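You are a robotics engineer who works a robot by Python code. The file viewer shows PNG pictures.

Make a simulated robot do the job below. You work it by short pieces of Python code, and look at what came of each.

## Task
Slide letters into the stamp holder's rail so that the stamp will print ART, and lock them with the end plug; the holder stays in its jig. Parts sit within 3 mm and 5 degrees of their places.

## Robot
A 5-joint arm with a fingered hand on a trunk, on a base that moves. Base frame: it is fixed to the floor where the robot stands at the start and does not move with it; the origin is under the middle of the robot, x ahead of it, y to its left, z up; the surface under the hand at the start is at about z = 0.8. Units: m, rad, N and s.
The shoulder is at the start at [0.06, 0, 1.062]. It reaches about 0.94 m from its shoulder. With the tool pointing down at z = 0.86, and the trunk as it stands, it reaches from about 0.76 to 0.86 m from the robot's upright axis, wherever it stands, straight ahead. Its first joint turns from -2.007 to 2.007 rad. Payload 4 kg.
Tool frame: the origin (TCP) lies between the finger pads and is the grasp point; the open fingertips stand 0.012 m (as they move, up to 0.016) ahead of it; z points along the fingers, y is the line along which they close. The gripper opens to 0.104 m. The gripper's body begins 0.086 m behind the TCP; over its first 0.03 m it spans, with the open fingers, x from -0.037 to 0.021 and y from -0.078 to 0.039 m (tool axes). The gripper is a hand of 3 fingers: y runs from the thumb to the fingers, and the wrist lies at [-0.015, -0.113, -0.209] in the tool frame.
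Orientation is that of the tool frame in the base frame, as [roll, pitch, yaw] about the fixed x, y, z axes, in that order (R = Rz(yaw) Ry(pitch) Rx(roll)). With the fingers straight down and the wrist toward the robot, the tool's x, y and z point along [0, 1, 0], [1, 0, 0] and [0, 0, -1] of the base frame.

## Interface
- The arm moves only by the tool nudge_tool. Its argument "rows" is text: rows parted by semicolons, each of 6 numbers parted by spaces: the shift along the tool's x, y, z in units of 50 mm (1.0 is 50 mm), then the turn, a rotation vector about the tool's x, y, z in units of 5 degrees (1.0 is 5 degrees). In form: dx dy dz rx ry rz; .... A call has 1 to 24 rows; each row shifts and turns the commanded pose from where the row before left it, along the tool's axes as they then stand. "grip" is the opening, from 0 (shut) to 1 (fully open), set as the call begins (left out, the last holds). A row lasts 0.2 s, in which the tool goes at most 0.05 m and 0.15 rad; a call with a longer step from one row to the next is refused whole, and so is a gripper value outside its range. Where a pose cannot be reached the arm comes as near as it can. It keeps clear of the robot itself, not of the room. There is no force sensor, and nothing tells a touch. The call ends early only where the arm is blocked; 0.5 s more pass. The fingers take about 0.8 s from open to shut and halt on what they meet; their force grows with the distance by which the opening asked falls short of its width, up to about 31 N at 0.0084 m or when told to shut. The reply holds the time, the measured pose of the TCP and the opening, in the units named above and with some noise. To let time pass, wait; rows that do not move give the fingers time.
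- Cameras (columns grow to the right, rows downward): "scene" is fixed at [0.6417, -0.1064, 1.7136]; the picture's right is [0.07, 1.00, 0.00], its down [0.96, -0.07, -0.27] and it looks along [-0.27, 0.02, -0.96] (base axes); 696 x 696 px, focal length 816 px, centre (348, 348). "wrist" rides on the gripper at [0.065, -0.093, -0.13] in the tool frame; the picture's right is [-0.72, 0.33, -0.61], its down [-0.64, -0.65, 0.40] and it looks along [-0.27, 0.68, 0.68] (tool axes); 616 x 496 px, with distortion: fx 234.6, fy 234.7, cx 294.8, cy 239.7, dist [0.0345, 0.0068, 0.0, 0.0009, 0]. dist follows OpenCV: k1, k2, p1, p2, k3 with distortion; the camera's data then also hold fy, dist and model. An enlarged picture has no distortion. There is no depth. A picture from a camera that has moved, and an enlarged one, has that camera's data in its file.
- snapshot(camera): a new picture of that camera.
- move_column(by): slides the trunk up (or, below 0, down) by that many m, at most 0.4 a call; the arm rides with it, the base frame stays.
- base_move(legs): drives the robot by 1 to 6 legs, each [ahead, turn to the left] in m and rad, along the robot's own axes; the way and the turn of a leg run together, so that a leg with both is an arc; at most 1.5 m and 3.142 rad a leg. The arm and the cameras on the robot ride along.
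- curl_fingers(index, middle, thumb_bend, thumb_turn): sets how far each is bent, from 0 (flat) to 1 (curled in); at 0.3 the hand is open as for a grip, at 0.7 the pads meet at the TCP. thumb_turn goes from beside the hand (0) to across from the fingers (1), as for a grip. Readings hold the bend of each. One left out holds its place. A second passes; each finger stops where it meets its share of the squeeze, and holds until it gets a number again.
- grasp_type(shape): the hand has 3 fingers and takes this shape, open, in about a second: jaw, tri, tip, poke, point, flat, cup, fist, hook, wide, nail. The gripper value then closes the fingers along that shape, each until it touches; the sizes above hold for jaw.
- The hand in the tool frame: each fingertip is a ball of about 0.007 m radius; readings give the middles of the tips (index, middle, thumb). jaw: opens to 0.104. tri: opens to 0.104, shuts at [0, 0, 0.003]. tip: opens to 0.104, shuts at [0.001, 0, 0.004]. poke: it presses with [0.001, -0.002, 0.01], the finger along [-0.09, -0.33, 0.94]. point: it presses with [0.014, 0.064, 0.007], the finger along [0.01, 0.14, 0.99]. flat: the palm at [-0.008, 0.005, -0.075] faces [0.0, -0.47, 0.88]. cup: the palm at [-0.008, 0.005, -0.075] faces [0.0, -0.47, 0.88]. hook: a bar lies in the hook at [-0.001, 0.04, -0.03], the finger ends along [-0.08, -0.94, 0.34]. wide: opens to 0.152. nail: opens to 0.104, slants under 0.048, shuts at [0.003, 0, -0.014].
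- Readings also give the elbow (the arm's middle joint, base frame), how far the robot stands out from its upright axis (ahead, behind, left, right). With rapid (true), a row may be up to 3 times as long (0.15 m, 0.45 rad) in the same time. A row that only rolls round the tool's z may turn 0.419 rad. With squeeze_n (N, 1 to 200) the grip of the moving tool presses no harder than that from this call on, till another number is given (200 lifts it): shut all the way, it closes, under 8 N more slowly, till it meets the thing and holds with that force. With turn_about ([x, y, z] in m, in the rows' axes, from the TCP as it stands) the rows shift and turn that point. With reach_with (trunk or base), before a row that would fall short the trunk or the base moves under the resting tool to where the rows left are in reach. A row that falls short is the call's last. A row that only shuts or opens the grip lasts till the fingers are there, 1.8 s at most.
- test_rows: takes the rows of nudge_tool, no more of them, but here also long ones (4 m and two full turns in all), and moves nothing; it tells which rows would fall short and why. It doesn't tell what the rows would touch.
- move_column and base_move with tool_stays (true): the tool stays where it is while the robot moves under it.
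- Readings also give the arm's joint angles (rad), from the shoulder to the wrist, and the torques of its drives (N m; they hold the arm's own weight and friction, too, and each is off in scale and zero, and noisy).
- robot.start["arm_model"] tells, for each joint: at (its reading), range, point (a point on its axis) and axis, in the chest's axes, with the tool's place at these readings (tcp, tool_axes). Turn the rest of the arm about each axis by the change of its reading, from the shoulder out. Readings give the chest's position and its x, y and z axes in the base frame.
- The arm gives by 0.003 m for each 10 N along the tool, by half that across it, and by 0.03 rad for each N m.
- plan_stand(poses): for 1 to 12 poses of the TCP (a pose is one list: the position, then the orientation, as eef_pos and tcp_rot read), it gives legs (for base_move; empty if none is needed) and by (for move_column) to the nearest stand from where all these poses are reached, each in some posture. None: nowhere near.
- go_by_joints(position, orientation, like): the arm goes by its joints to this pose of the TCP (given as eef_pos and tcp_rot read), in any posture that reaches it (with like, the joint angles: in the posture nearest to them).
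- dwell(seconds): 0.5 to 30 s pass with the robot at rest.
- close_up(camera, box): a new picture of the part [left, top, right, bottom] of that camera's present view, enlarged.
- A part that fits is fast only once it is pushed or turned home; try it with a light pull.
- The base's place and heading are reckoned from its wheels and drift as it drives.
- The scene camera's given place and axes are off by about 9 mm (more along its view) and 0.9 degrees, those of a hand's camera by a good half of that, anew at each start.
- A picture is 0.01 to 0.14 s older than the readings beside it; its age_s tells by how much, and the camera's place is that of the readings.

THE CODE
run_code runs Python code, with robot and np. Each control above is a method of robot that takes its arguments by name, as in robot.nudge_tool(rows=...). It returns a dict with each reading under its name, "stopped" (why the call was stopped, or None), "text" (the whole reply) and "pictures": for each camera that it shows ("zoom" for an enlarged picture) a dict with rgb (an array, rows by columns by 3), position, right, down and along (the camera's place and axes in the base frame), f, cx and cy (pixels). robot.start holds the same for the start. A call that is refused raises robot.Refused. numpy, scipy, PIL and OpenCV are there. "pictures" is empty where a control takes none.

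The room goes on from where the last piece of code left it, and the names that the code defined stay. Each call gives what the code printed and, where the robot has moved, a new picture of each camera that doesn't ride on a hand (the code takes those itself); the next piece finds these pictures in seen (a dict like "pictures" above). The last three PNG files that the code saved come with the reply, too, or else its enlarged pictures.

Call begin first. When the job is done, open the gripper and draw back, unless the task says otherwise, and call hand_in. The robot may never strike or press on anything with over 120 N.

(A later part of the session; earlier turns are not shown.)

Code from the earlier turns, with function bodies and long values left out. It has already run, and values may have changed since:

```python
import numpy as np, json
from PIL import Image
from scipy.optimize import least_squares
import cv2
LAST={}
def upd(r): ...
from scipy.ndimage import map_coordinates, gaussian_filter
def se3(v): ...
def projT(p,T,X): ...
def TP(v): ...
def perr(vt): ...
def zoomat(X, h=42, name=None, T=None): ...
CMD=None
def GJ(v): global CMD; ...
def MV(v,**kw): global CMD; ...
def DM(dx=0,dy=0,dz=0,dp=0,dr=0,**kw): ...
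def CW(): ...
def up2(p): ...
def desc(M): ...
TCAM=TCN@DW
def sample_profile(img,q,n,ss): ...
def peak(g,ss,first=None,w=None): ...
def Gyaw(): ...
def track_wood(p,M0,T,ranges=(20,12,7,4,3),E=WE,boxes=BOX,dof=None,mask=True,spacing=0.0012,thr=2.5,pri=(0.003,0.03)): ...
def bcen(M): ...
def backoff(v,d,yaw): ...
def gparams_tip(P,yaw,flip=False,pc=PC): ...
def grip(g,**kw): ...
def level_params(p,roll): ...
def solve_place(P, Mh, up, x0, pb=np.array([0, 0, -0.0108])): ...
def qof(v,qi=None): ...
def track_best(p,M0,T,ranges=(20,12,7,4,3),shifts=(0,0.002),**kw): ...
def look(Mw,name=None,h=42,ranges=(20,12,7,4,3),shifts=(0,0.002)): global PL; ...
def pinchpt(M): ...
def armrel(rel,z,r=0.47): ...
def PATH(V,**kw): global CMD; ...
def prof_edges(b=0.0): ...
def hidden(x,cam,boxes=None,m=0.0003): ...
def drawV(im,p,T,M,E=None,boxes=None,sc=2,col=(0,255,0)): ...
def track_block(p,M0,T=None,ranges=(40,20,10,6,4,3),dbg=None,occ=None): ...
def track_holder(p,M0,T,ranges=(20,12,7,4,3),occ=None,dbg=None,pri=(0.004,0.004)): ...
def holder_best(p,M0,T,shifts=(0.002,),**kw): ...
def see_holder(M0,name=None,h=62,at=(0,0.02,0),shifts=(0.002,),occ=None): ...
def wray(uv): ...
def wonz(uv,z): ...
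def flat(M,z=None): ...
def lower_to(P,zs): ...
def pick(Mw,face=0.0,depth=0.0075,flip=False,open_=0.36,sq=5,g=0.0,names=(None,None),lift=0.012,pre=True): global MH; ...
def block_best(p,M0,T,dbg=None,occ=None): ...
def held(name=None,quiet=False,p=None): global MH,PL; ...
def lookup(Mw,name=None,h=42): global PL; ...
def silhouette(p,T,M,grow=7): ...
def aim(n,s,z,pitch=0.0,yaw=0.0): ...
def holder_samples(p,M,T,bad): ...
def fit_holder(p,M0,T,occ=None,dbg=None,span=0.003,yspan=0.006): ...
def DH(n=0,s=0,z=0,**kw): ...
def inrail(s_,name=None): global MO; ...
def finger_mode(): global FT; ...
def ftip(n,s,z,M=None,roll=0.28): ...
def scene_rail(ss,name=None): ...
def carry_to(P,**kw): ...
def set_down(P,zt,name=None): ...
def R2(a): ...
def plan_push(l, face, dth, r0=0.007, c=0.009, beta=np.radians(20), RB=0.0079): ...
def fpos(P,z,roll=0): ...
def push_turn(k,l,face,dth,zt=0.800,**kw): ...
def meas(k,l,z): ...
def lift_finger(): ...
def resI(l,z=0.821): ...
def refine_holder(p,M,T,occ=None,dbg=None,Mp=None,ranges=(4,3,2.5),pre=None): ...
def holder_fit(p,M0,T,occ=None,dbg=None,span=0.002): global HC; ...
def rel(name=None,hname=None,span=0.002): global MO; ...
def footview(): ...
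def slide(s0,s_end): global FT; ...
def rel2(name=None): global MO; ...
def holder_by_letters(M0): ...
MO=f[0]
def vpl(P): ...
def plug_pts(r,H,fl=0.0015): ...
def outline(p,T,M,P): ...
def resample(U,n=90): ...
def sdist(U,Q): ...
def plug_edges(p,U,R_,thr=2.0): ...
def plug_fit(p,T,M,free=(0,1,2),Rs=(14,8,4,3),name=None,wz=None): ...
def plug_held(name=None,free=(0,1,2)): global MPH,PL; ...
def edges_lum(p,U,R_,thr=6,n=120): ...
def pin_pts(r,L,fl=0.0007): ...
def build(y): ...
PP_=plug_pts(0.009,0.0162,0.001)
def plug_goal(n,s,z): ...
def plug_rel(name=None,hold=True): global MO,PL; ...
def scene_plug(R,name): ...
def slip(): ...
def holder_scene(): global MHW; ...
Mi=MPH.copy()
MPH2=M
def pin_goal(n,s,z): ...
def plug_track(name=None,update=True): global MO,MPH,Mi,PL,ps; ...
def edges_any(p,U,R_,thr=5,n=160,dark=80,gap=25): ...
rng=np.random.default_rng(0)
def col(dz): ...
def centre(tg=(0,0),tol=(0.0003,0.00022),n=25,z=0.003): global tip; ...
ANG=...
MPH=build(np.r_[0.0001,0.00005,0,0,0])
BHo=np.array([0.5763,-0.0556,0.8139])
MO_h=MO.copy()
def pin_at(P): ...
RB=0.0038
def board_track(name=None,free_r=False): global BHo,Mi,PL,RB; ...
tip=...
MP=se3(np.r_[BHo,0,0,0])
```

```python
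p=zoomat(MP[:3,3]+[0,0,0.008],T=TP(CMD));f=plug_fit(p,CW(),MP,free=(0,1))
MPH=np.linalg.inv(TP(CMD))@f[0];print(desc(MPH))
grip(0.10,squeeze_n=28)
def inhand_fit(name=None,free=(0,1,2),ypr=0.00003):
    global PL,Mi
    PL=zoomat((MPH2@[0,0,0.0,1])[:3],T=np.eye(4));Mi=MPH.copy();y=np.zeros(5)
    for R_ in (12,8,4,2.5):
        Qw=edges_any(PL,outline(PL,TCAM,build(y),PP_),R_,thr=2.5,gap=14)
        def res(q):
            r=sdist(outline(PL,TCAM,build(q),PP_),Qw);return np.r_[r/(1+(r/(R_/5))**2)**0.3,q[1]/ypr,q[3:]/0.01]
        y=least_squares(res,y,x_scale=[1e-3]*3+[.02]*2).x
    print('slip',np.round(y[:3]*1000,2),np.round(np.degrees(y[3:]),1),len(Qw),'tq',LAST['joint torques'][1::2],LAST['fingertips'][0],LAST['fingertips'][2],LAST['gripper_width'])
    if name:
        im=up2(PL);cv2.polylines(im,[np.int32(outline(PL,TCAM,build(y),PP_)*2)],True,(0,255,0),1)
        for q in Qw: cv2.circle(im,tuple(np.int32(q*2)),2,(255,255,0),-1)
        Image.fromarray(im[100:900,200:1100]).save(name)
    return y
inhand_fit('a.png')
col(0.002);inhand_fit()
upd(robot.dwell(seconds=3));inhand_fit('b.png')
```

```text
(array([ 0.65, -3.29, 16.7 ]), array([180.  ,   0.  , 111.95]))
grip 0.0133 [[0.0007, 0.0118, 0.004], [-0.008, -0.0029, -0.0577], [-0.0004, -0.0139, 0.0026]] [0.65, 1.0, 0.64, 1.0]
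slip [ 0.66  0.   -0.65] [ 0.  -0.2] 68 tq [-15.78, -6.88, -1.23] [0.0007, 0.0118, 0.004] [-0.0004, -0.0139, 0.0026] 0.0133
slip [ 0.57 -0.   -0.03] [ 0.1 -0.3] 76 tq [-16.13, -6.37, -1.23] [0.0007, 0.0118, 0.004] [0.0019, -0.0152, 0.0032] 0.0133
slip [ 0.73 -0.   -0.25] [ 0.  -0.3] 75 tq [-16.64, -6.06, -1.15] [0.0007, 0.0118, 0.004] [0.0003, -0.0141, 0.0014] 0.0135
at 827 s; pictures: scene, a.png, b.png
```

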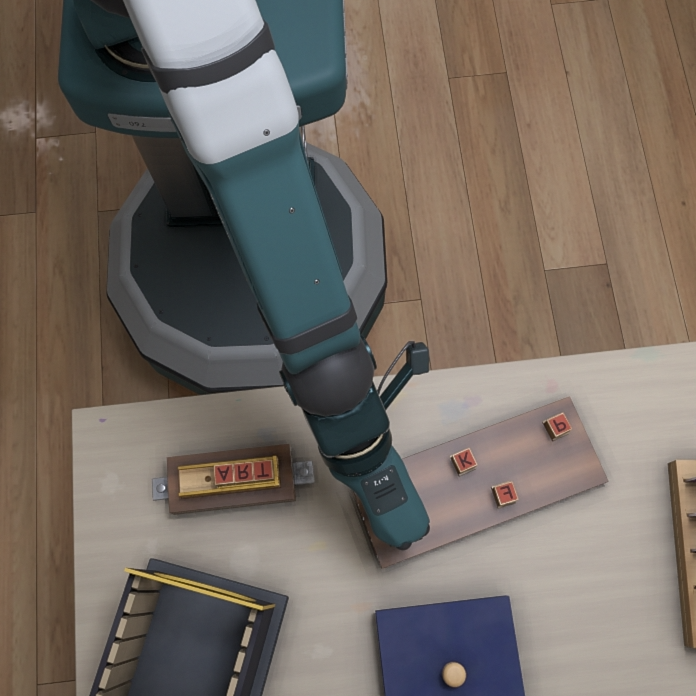

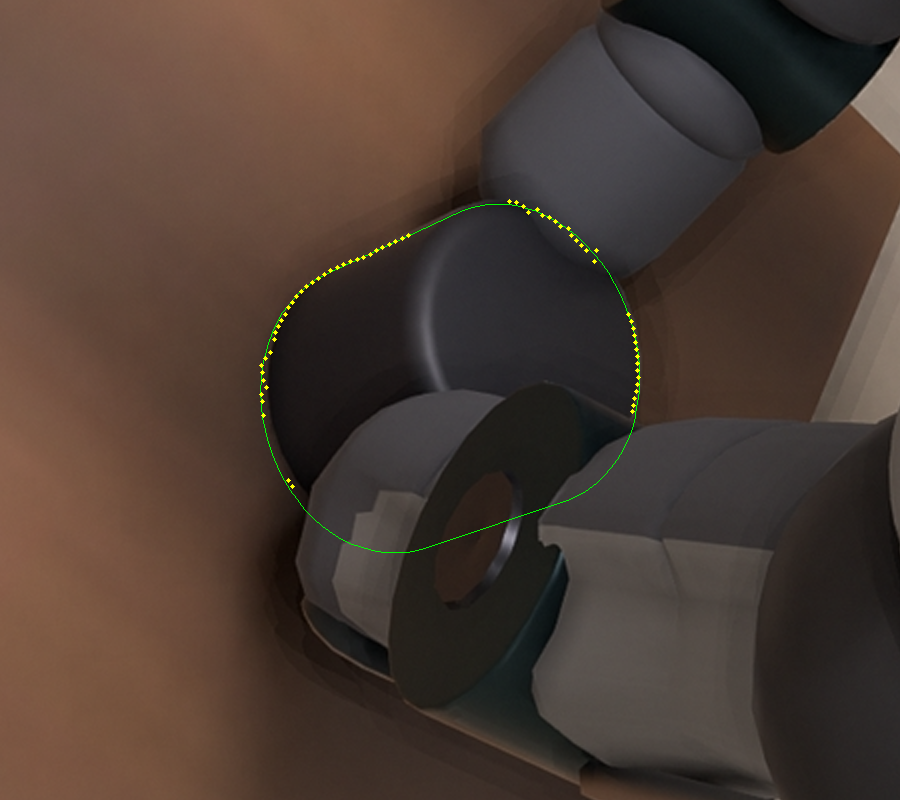

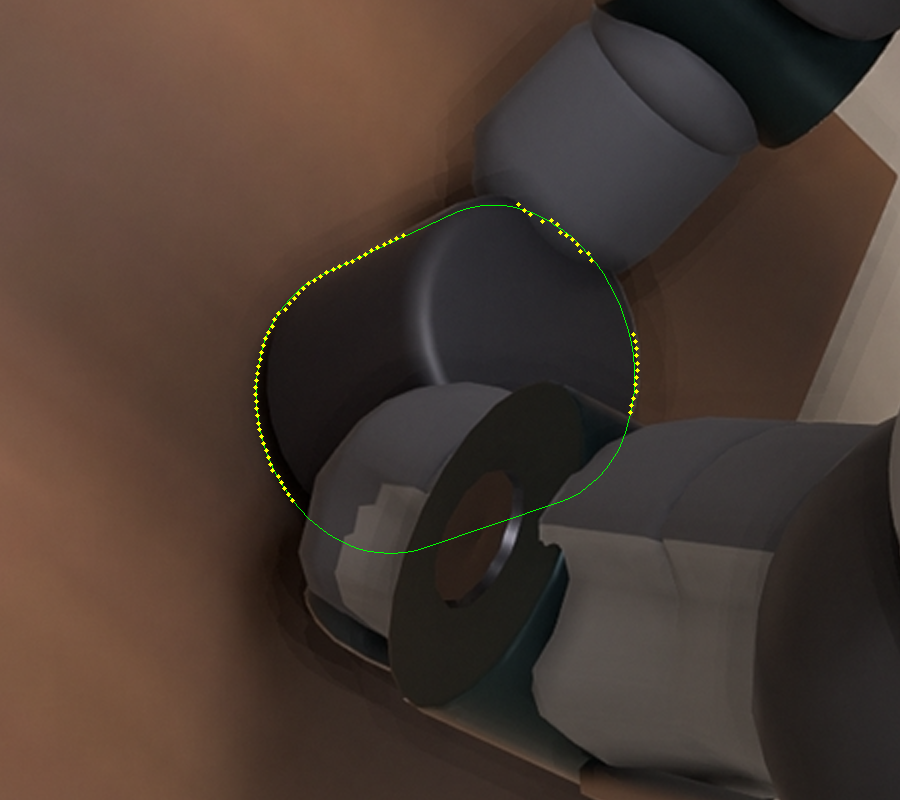

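```python
upd(robot.dwell(seconds=5));inhand_fit('a.png')
def tq(n=5):
    Tq=[]
    for i in range(n): upd(robot.dwell(seconds=0.5));Tq.append(LAST['joint torques'])
    return np.round(np.mean(Tq,0)[1::2],2)
col(-0.001);print(tq(3));inhand_fit()
for i in range(3):
    col(-0.0012);print(tq(3));inhand_fit('b.png')
col(0.005);print(tq(3));inhand_fit('c.png')
```

```text
slip [ 0.5  -0.    0.06] [ 0.1 -0.2] 79 tq [-16.34, -6.15, -1.3] [-0.0011, 0.0124, 0.004] [0.0006, -0.0145, 0.0034] 0.0125
[-16.38  -6.59  -1.31]
slip [ 0.47  0.   -0.05] [ 0.1 -0.3] 67 tq [-16.45, -6.79, -1.34] [0.0015, 0.0128, 0.0045] [-0.0005, -0.0155, 0.0026] 0.014
[-15.21  -5.46  -0.93]
slip [0.38 0.   0.32] [ 0.  -0.1] 58 tq [-15.21, -5.44, -0.87] [0.001, 0.0134, 0.0046] [-0.0005, -0.0155, 0.0026] 0.0115
[-14.47  -4.8   -0.87]
slip [ 0.41  0.   -0.65] [-0.1 -0.1] 58 tq [-14.48, -5.01, -0.96] [0.0, 0.0129, 0.0042] [-0.0005, -0.0155, 0.0026] 0.0112
[-13.85  -4.9   -0.8 ]
slip [ 0.31  0.   -1.21] [-0.1 -0. ] 61 tq [-14.97, -5.37, -0.66] [0.0007, 0.0125, 0.0047] [-0.0005, -0.0155, 0.0026] 0.0116
[-16.4   -5.97  -1.22]
slip [ 0.03 -0.    0.3 ] [ 0.  -0.2] 63 tq [-16.3, -6.1, -1.21] [0.0012, 0.012, 0.0046] [0.0, -0.0152, 0.0029] 0.0124
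at 843 s; pictures: scene, a.png, b.png, c.png
```

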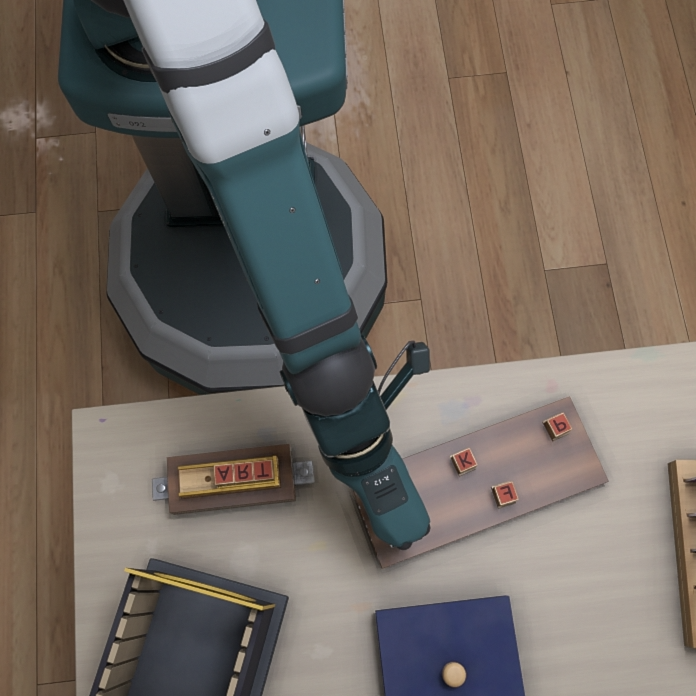

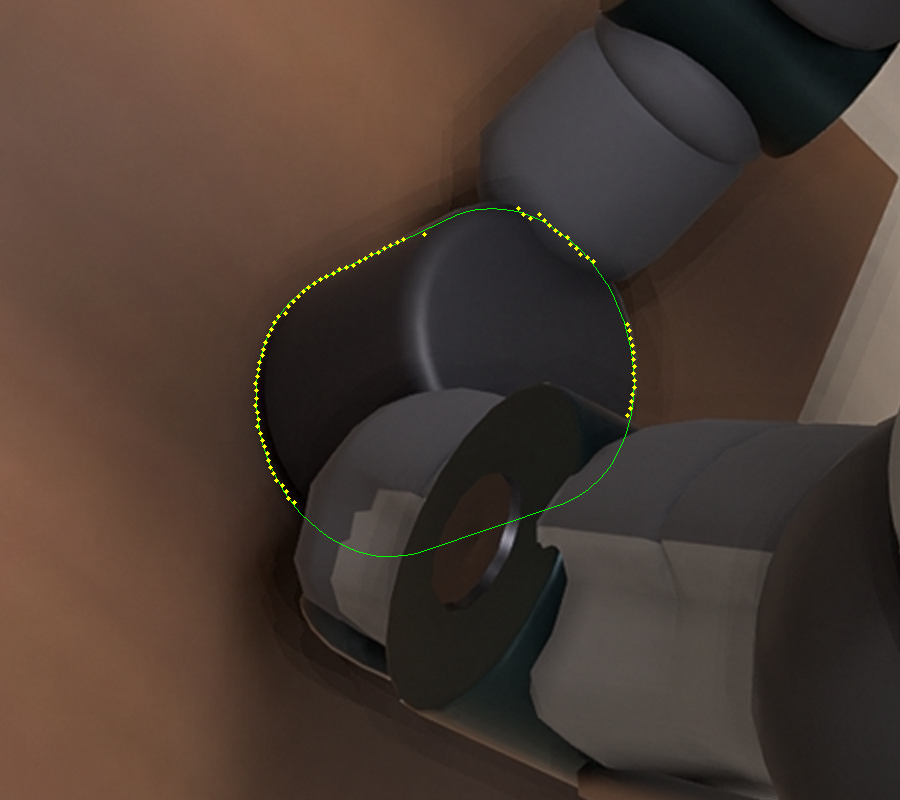

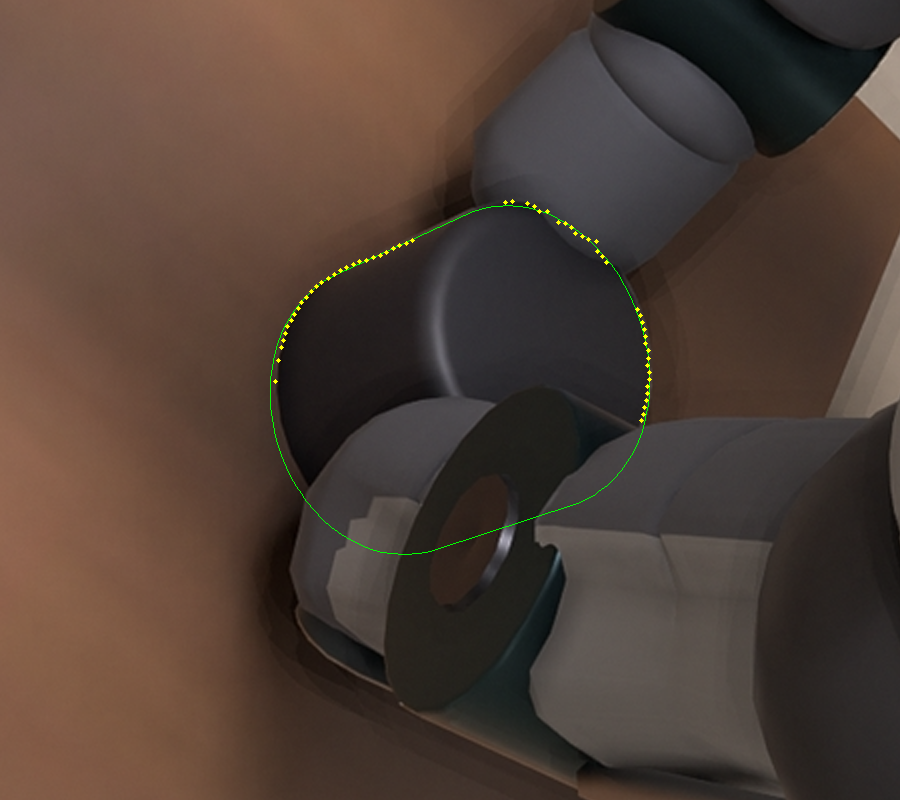

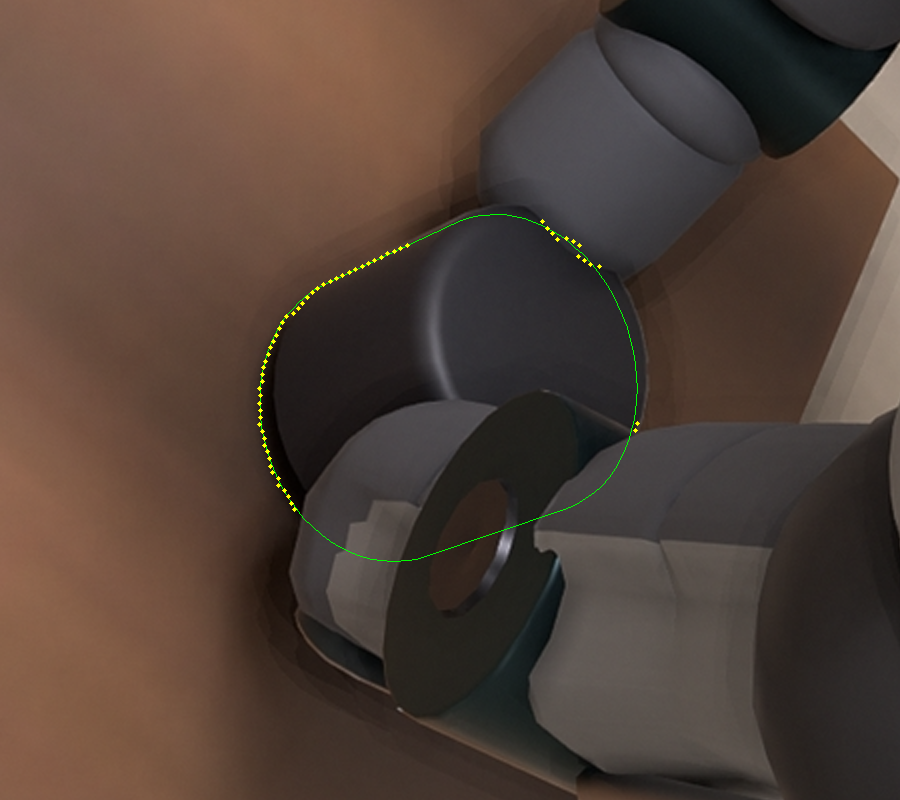

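```python
upd(robot.nudge_tool(rows='0 0 0 0 0 0',squeeze_n=18))
prev=None
for i in range(8):
    upd(robot.dwell(seconds=0.6));p=zoomat((MPH2@[0,0,0.0,1])[:3],T=np.eye(4));g_=gaussian_filter(p['rgb'].astype(float).mean(2),1.5)
    print(LAST['fingertips'][0],LAST['fingertips'][2],LAST['gripper_width'],None if prev is None else round(float(np.abs(g_-prev)[100:380,230:480].mean()),2));prev=g_
Image.fromarray(up2(p)[100:900,200:1100]).save('a.png')
```

```text
[0.0012, 0.012, 0.0046] [0.0, -0.0152, 0.0029] 0.0125 None
[0.0012, 0.012, 0.0046] [0.0, -0.0152, 0.0029] 0.0125 1.14
[0.0012, 0.012, 0.0046] [0.0, -0.0152, 0.0029] 0.0125 0.26
[0.0012, 0.012, 0.0046] [0.0, -0.0152, 0.0029] 0.0125 0.5
[0.0012, 0.012, 0.0046] [0.0, -0.0152, 0.0029] 0.0125 4.94
[0.0012, 0.012, 0.0046] [0.0, -0.0152, 0.0029] 0.0125 6.48
[0.0012, 0.012, 0.0046] [0.0, -0.0152, 0.0029] 0.0125 1.61
[0.0012, 0.012, 0.0046] [0.0, -0.0152, 0.0029] 0.0125 3.72
at 849 s; pictures: scene, a.png
```

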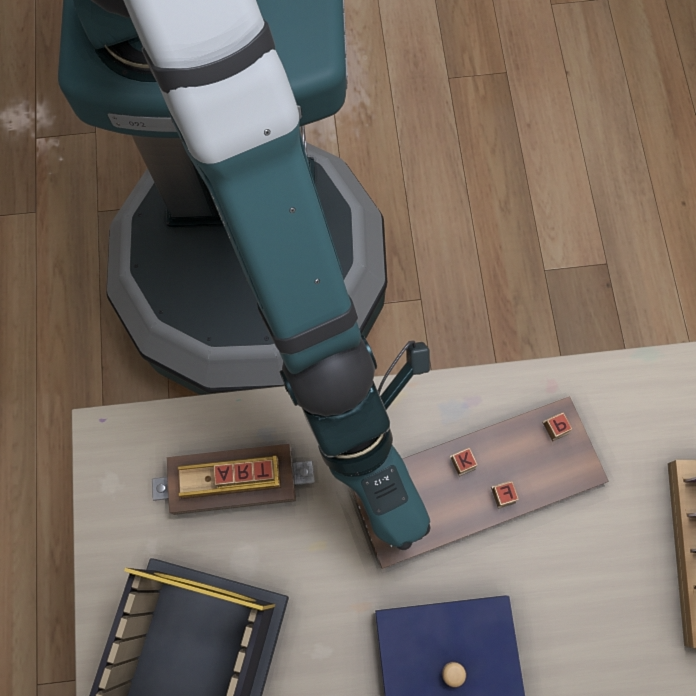

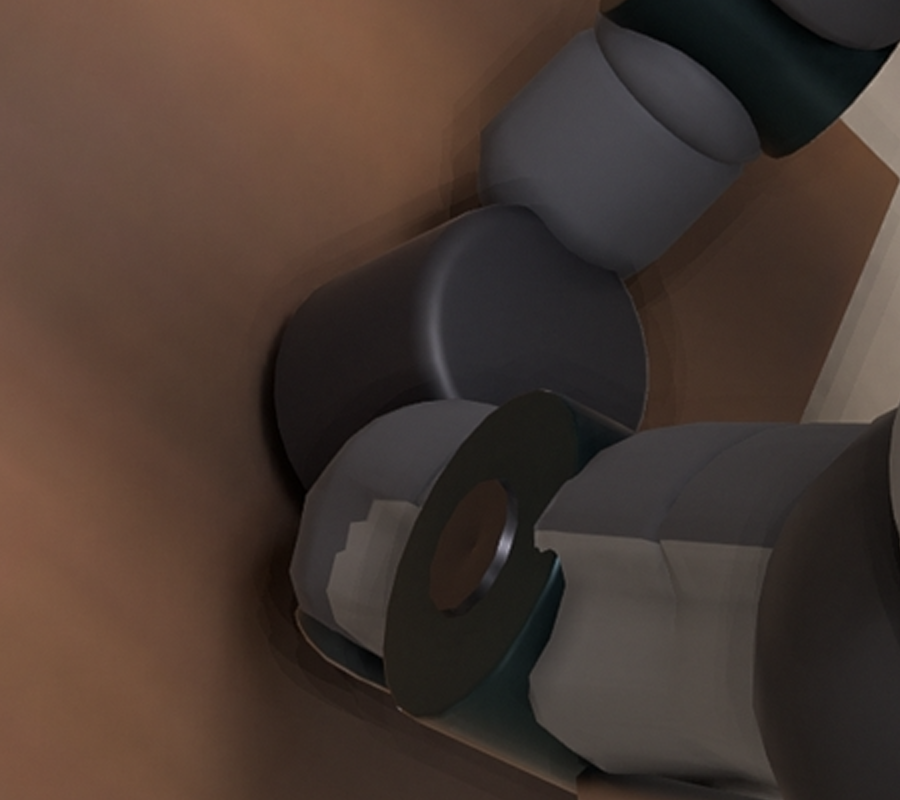

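```python
DM(dz=0.008,step=0.0015);y=inhand_fit('a.png',ypr=0.002)
upd(robot.dwell(seconds=2));DM(dz=0.02,step=0.003);y=inhand_fit('b.png',ypr=0.002);print(desc(build(y)))
```

```text
slip [ 3.29 -4.8  -6.61] [ 0.2 -0.4] 67 tq [-16.58, -6.22, -1.21] [0.0012, 0.012, 0.0046] [0.0, -0.0152, 0.0029] 0.0125
slip [-1.31  1.77  1.19] [ 0.3 -0.2] 98 tq [-16.14, -6.74, -1.02] [0.0012, 0.012, 0.0046] [0.0, -0.0152, 0.0029] 0.0125
(array([-0.66, -1.52, 17.89]), array([179.65,  -0.21, 111.96]))
at 854 s; pictures: scene, a.png, b.png
```

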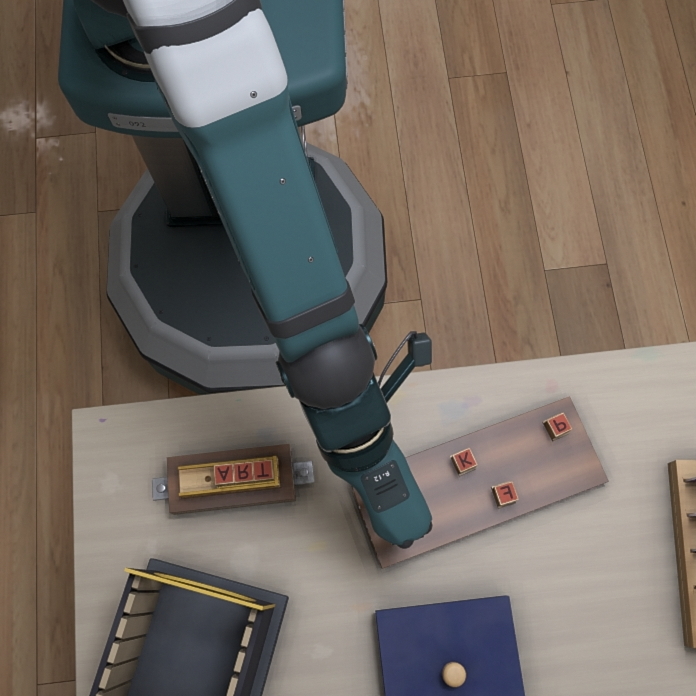

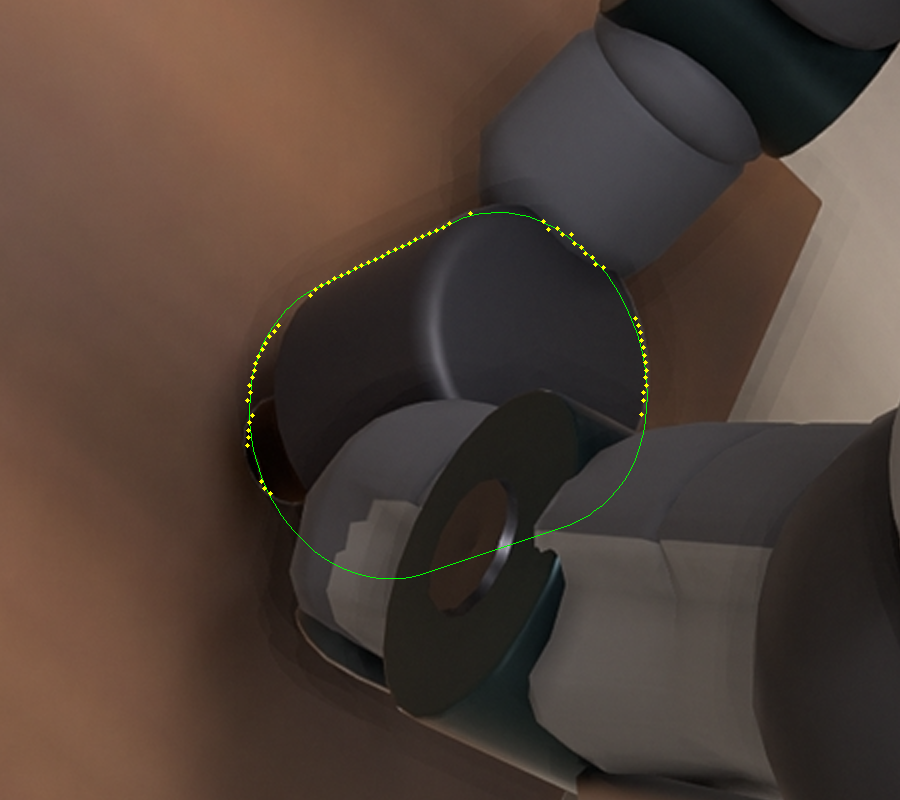

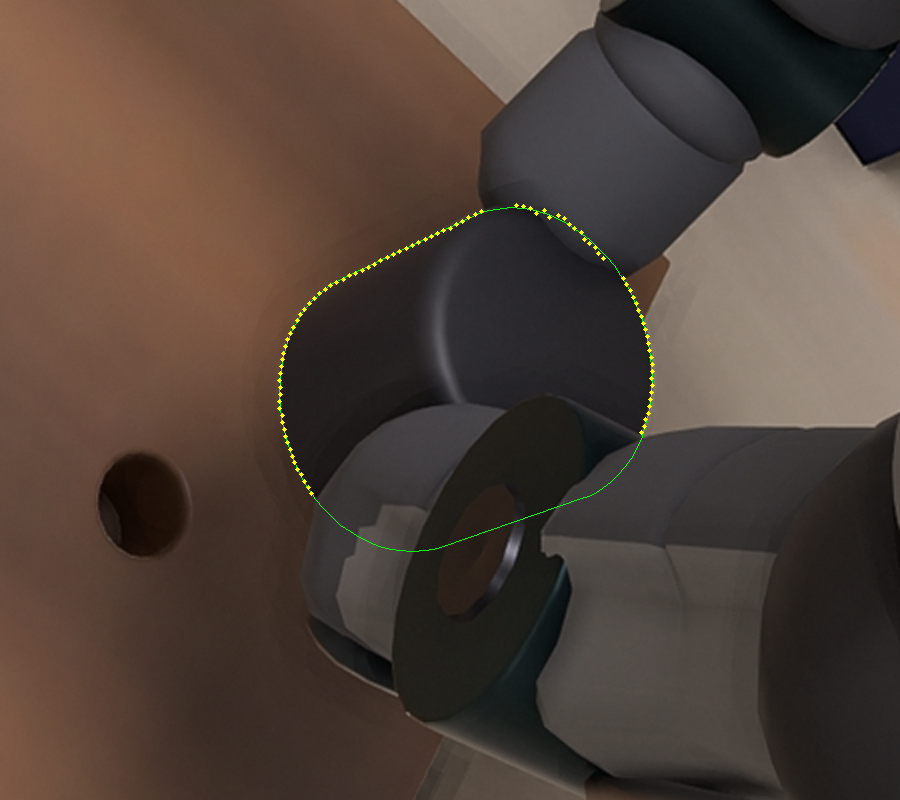

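```python
MPH=build(y);ims=[]
for i in range(4):
    upd(robot.dwell(seconds=1.5));y=inhand_fit(ypr=0.00003);ims.append(PL['rgb'][120:440,200:520])
Image.fromarray(np.hstack(ims)).save('a.png')
```

```text
slip [ 0.03  0.   -0.06] [ 0.2 -0.1] 97 tq [-16.42, -6.82, -1.19] [0.0001, 0.0118, 0.0039] [0.0, -0.0152, 0.0029] 0.0125
slip [ 0.03  0.   -0.07] [ 0.2 -0.1] 98 tq [-15.76, -6.39, -1.15] [0.0001, 0.0118, 0.0039] [0.0, -0.0152, 0.0029] 0.0125
slip [ 0.39  0.   -0.05] [0.1 0. ] 97 tq [-16.01, -6.32, -1.24] [0.0001, 0.0118, 0.0039] [0.0, -0.0152, 0.0029] 0.0125
slip [ 0.39  0.   -0.05] [0.1 0. ] 97 tq [-16.36, -6.42, -1.22] [0.0001, 0.0118, 0.0039] [0.0, -0.0152, 0.0029] 0.0125
at 860 s; pictures: scene, a.png
```

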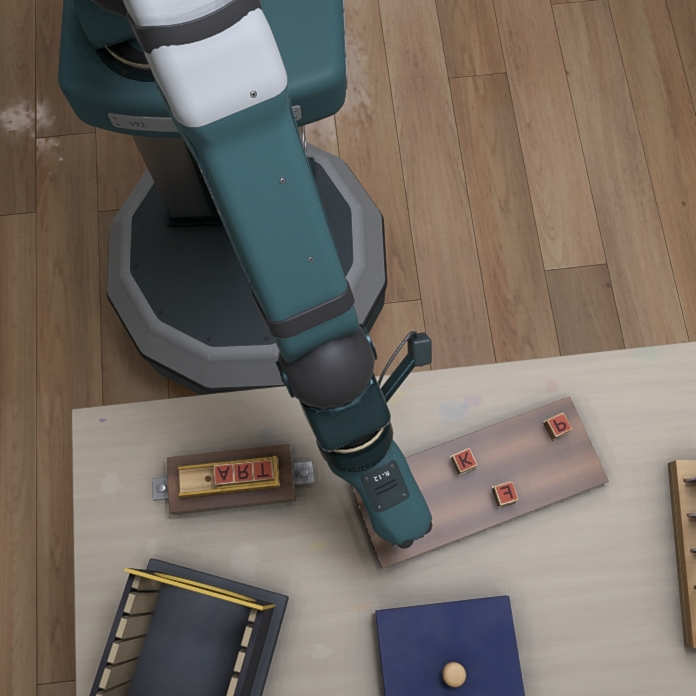

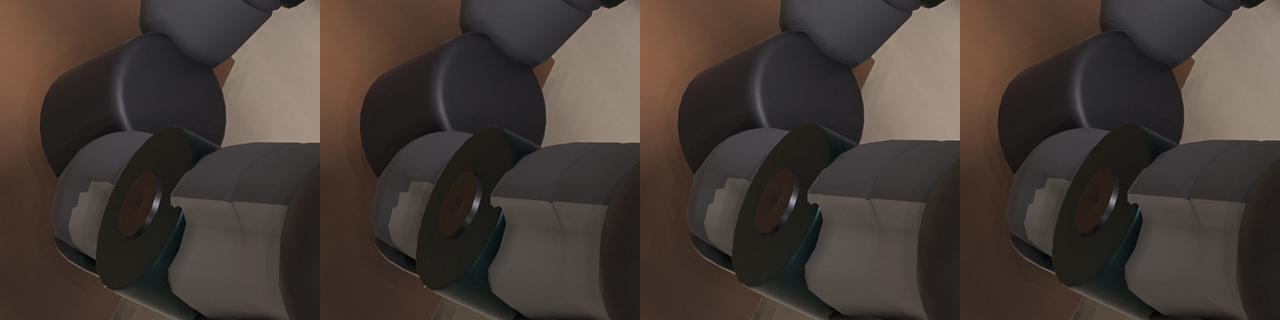

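```python
MO=MO_h.copy()
v=plug_goal(0,-0.002,0.05);ANG=v[3:].copy();print(v)
DM(dz=v[2]-CMD[2],step=0.006)
MV(v,step=0.008)
GJ(pin_goal(0,-0.002,0.035))
MV(pin_goal(0,-0.002,0.02),step=0.004)
holder_scene()
for i in range(2):
    t0_,tip=plug_track('a.png');
    yy=(np.linalg.inv(TP(CMD))@MO)[:3,:3]@(tip-t0_);MPH=build(np.r_[yy,0,0])
print(desc(MPH),LAST['fingertips'])
```

```text
[ 0.535  -0.2468  0.9026 -0.0057  0.007 ]
holder in scene 3 (array([ 528.14, -247.97,  834.17]), array([0.  , 0.  , 2.42]))
pin tip [ 1.33 -1.74 19.21] if no slip [ 1.09 -1.99 19.52] axis [0.6 0.1] slip [0.27 0.28 0.3 ] 43 94 tq -13.08 -6.1
pin tip [ 1.33 -1.74 19.23] if no slip [ 1.34 -1.74 19.2 ] axis [0.6 0.1] slip [ 0.02  0.04 -0.03] 44 93 tq -13.08 -6.1
(array([-0.39, -1.3 , 18.17]), array([179.65,  -0.21, 111.96])) [[0.0001, 0.0118, 0.0039], [-0.0084, -0.0022, -0.0579], [0.0, -0.0152, 0.0029]]
at 869 s; pictures: scene, a.png
```

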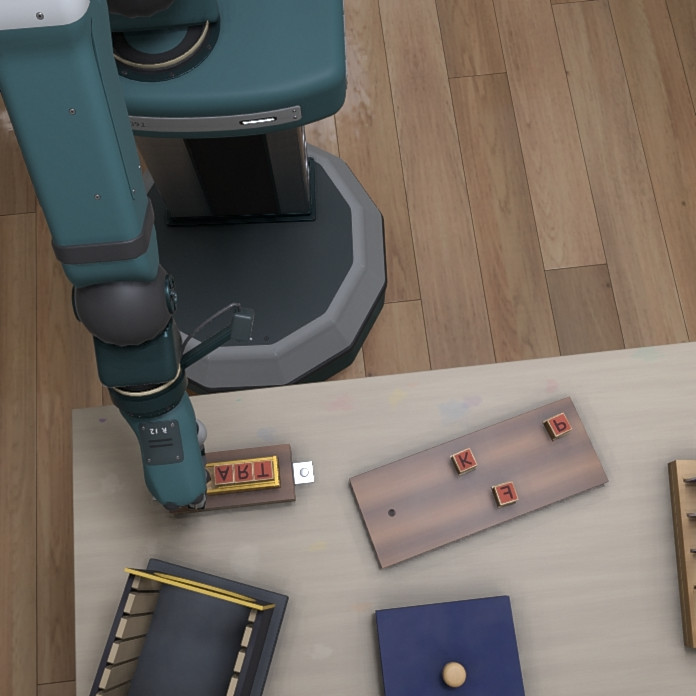

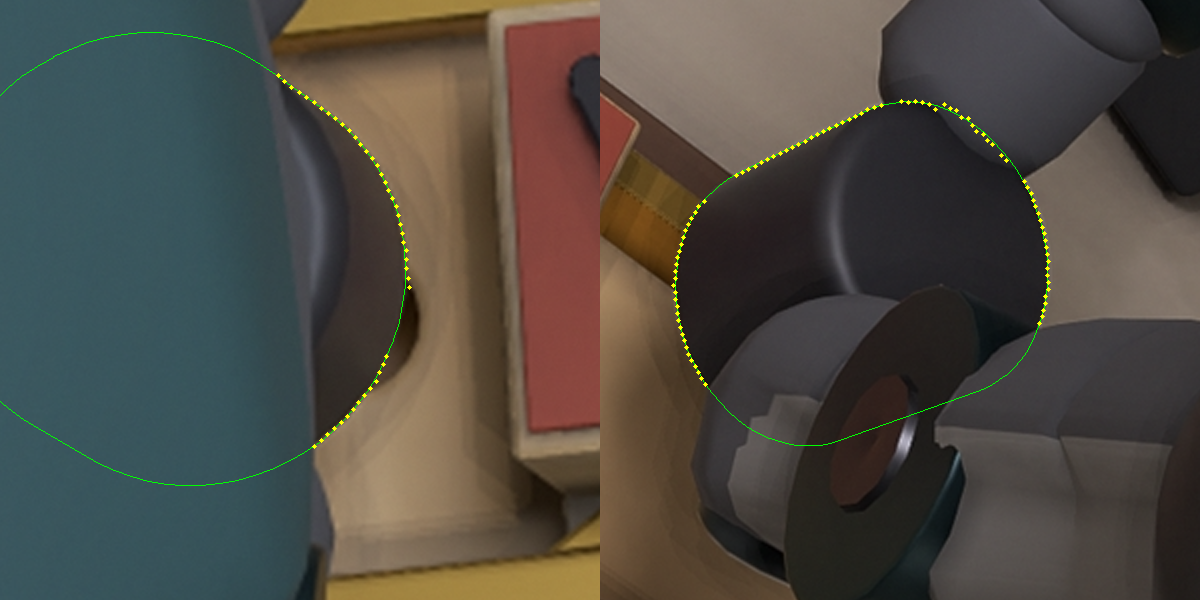

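```python
MV(pin_goal(0,-0.0012,0.006),step=0.003);t0_,tip=plug_track()
DH(-tip[0],-tip[1],-0.0025,step=0.001)
print(centre((0,0),tol=(0.00017,0.00017),n=30,z=0.0028))
print(tq(3))
col(-(tip[2]-0.0006));t0_,tip=plug_track()
for i in range(4):
    col(-0.001);t0_,tip=plug_track('a.png');print(tq(2),LAST['fingertips'][0],LAST['fingertips'][2])
```

```text
pin tip [ 0.73 -0.06  6.6 ] if no slip [ 0.63 -0.01  6.67] axis [0.4 0.1] slip [-0.04  0.13  0.07] 22 56 tq -12.25 -6.48
pin tip [ 0.05 -0.4   4.67] if no slip [-0.11 -0.66  4.59] axis [-0.1 -0.5] slip [ 0.21  0.14 -0.08] 19 60 tq -11.81 -6.12
pin tip [ 0.35 -0.09  3.63] if no slip [ 0.18 -0.05  3.71] axis [0.3 0.1] slip [-0.04  0.19  0.08] 18 48 tq -13.18 -5.47
pin tip [-0.77 -0.68  3.58] if no slip [-1.04 -0.18  3.66] axis [0.2 0.2] slip [-0.48  0.29  0.08] 19 53 tq -13.0 -5.54
pin tip [-0.57  0.32  3.58] if no slip [-0.89  0.81  3.63] axis [0.3 0.3] slip [-0.45  0.35  0.05] 14 49 tq -11.33 -5.55
pin tip [0.95 0.01 2.93] if no slip [0.73 0.29 3.03] axis [0.6 0.3] slip [-0.24  0.28  0.11] 14 45 tq -13.04 -5.22
pin tip [0.89 0.24 2.54] if no slip [0.63 0.3  2.97] axis [0.4 0.2] slip [-0.03  0.3   0.43] 14 47 tq -12.63 -6.09
pin tip [-0.44  0.56  3.61] if no slip [-0.36  0.43  3.78] axis [0.6 0.3] slip [ 0.17 -0.02  0.18] 16 47 tq -12.13 -5.9
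pin tip [-0.21 -0.57  2.63] if no slip [-0.37 -0.34  2.91] axis [0.6 0.6] slip [-0.15  0.22  0.28] 19 49 tq -13.17 -5.82
pin tip [-0.08 -0.02  2.8 ] if no slip [-0.3   0.    3.34] axis [0.6 0.3] slip [0.02 0.28 0.54] 18 50 tq -12.51 -6.0
True
[-12.56  -5.82  -1.23]
pin tip [0.18 0.   0.21] if no slip [-0.06  0.1   0.93] axis [0.5 0.3] slip [-0.06  0.28  0.72] 14 46 tq -12.18 -5.32
pin tip [-0.06 -0.   -0.39] if no slip [-0.14  0.12 -0.32] axis [-0.3  0. ] slip [-0.12  0.04  0.06] 13 46 tq -11.57 -5.24
[-12.53  -5.64  -1.04] [0.0007, 0.0126, 0.0034] [0.0002, -0.0148, 0.0029]
pin tip [ 0.24 -0.02 -0.61] if no slip [-0.04  0.19 -0.58] axis [0.3 0.2] slip [-0.17  0.31  0.04] 12 46 tq -12.17 -5.07
[-12.26  -5.58  -1.02] [0.0016, 0.0125, 0.0047] [-0.0001, -0.0136, 0.0033]
pin tip [ 0.13  0.01 -1.04] if no slip [ 0.14  0.18 -1.07] axis [0.3 0.2] slip [-0.14  0.02 -0.03] 12 47 tq -11.76 -4.63
[-11.4   -5.12  -1.13] [0.0002, 0.0134, 0.0044] [0.0002, -0.0143, 0.0038]
pin tip [ 0.08  0.08 -1.47] if no slip [ 0.01  0.2  -2.17] axis [0.1 0.4] slip [-0.07  0.07 -0.69] 12 45 tq -10.91 -4.39
[-11.84  -5.15  -0.78] [0.0004, 0.013, 0.0046] [0.0007, -0.0152, 0.003]
at 886 s; pictures: scene, a.png
```

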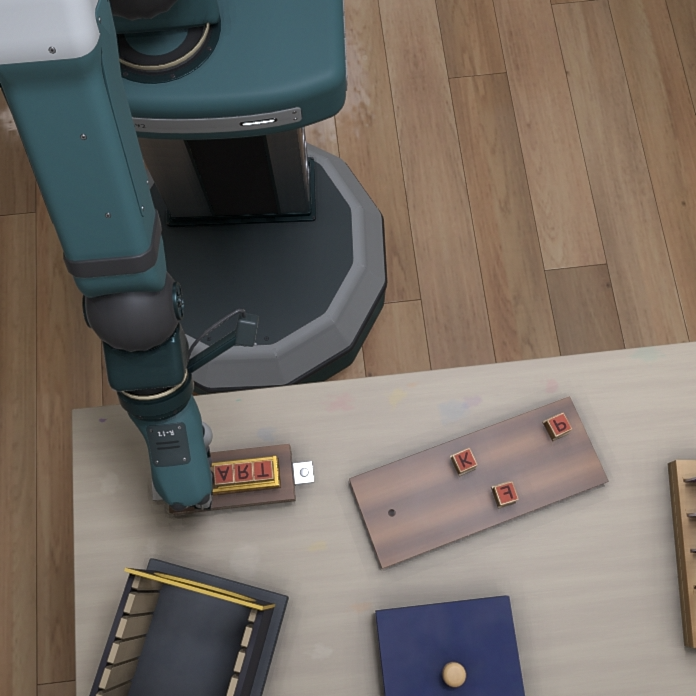

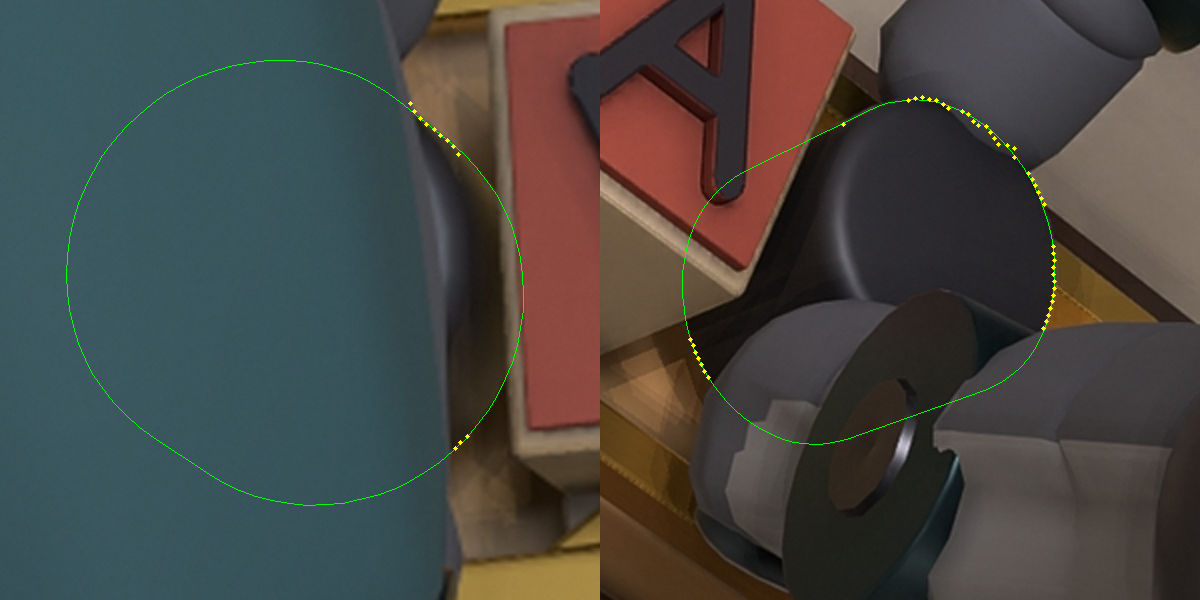

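```python
for i in range(5):
    col(-0.001);t0_,tip=plug_track('a.png');print(tq(2),LAST['fingertips'][0],LAST['fingertips'][2])
    if t0_[2]<-0.0062: break
```

```text
pin tip [ 0.32  0.09 -1.81] if no slip [ 0.17  0.33 -2.8 ] axis [0.2 0.3] slip [-0.2   0.17 -0.99] 10 38 tq -9.8 -4.59
[-10.91  -4.92  -0.8 ] [0.0012, 0.0135, 0.0044] [-0.0001, -0.0141, 0.0032]
pin tip [ 0.14 -0.17 -2.02] if no slip [ 0.23 -0.46 -3.72] axis [ 0.3 -0.1] slip [ 0.29 -0.07 -1.7 ] 13 43 tq -10.54 -4.74
[-10.61  -4.74  -0.84] [0.001, 0.0116, 0.0039] [0.0004, -0.0145, 0.0025]
pin tip [ 0.09 -0.18 -2.28] if no slip [ 0.23 -0.32 -4.34] axis [ 0.  -0.2] slip [ 0.13 -0.14 -2.06] 13 41 tq -10.46 -4.71
[-10.58  -4.43  -0.65] [0.0006, 0.0128, 0.004] [0.0004, -0.0145, 0.0025]
pin tip [-0.14 -0.37 -4.64] if no slip [-0.08 -0.09 -5.08] axis [0.1 0.1] slip [-0.27 -0.05 -0.44] 9 5 tq -8.95 -4.27
[-10.    -4.2   -0.66] [0.0015, 0.0135, 0.0037] [0.0004, -0.0145, 0.0025]
pin tip [ 0.45  0.23 -4.8 ] if no slip [ 0.18 -0.1  -5.91] axis [0.3 0.2] slip [ 0.37  0.3  -1.11] 9 8 tq -8.93 -4.04
[-9.07 -4.3  -0.53] [-0.0005, 0.013, 0.0041] [0.0004, -0.0145, 0.0025]
at 896 s; pictures: scene, a.png
```

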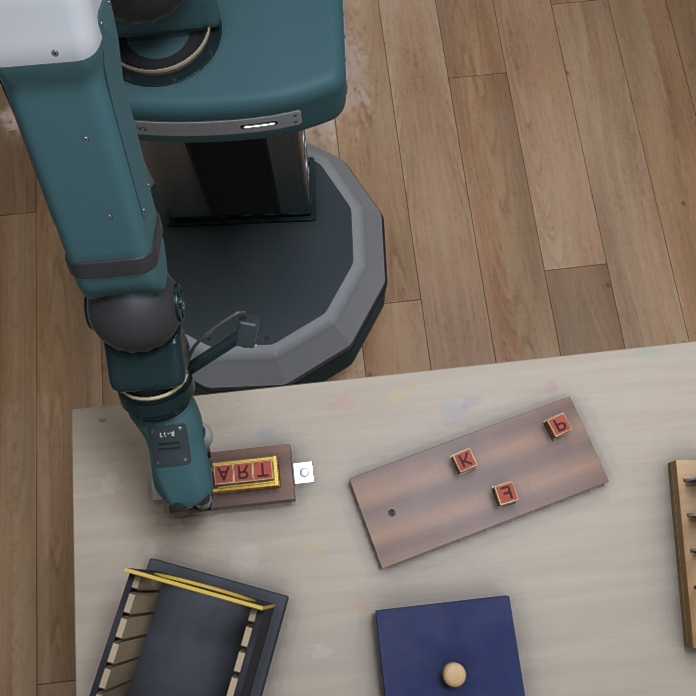

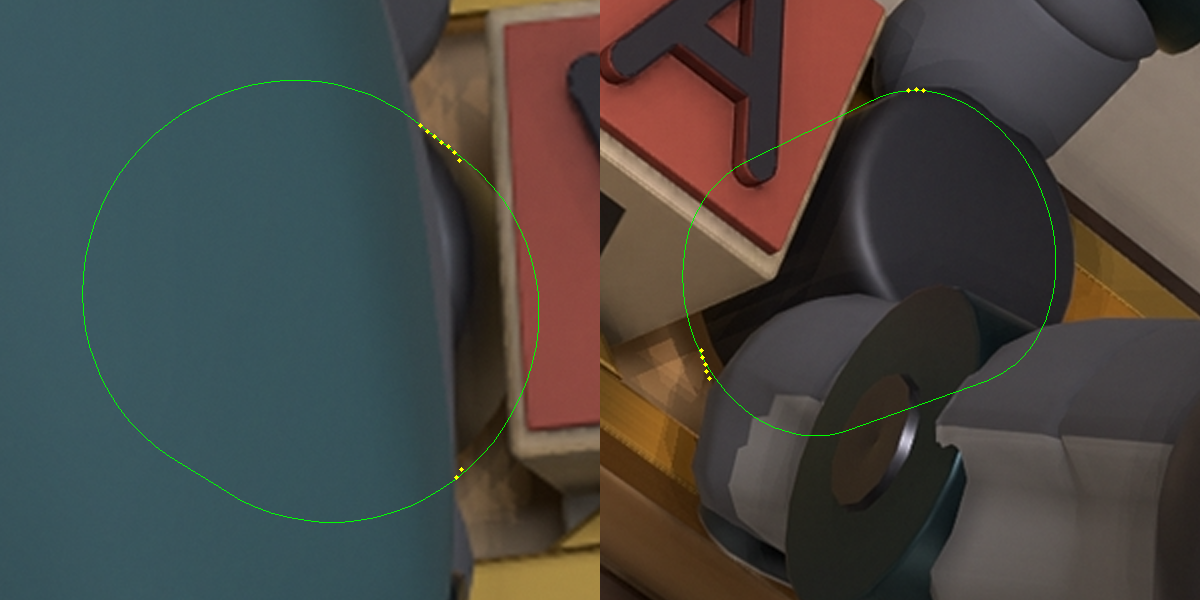

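```python
MPH=MPH.copy();MPH[:3,3]+=[0,0,-0.003]
t0_,tip=plug_track('a.png')
for i in range(4):
    col(0.001);t0_,tip=plug_track('b.png');print(tq(2))
```

```text
pin tip [ 0.4   0.14 -3.29] if no slip [ 0.22  0.07 -3.34] axis [0.1 0.1] slip [ 0.08  0.19 -0.06] 6 48 tq -9.05 -4.36
pin tip [ 0.42  0.18 -3.21] if no slip [ 0.32  0.06 -3.23] axis [0.1 0.1] slip [ 0.14  0.11 -0.01] 6 46 tq -11.26 -5.09
[-10.7   -4.84  -0.85]
pin tip [ 0.27  0.34 -3.08] if no slip [ 0.02  0.14 -3.  ] axis [0. 0.] slip [0.22 0.23 0.08] 6 39 tq -10.88 -4.1
[-11.54  -4.94  -0.93]
pin tip [ 0.12  0.17 -3.09] if no slip [-0.08  0.17 -2.95] axis [0.  0.1] slip [0.03 0.2  0.14] 7 47 tq -12.59 -4.92
[-12.38  -5.51  -0.99]
pin tip [-0.02 -0.   -3.06] if no slip [ 0.11  0.11 -1.82] axis [0.1 0.2] slip [-0.09 -0.13  1.24] 10 46 tq -12.63 -5.65
[-12.34  -6.25  -1.26]
at 903 s; pictures: scene, a.png, b.png
```

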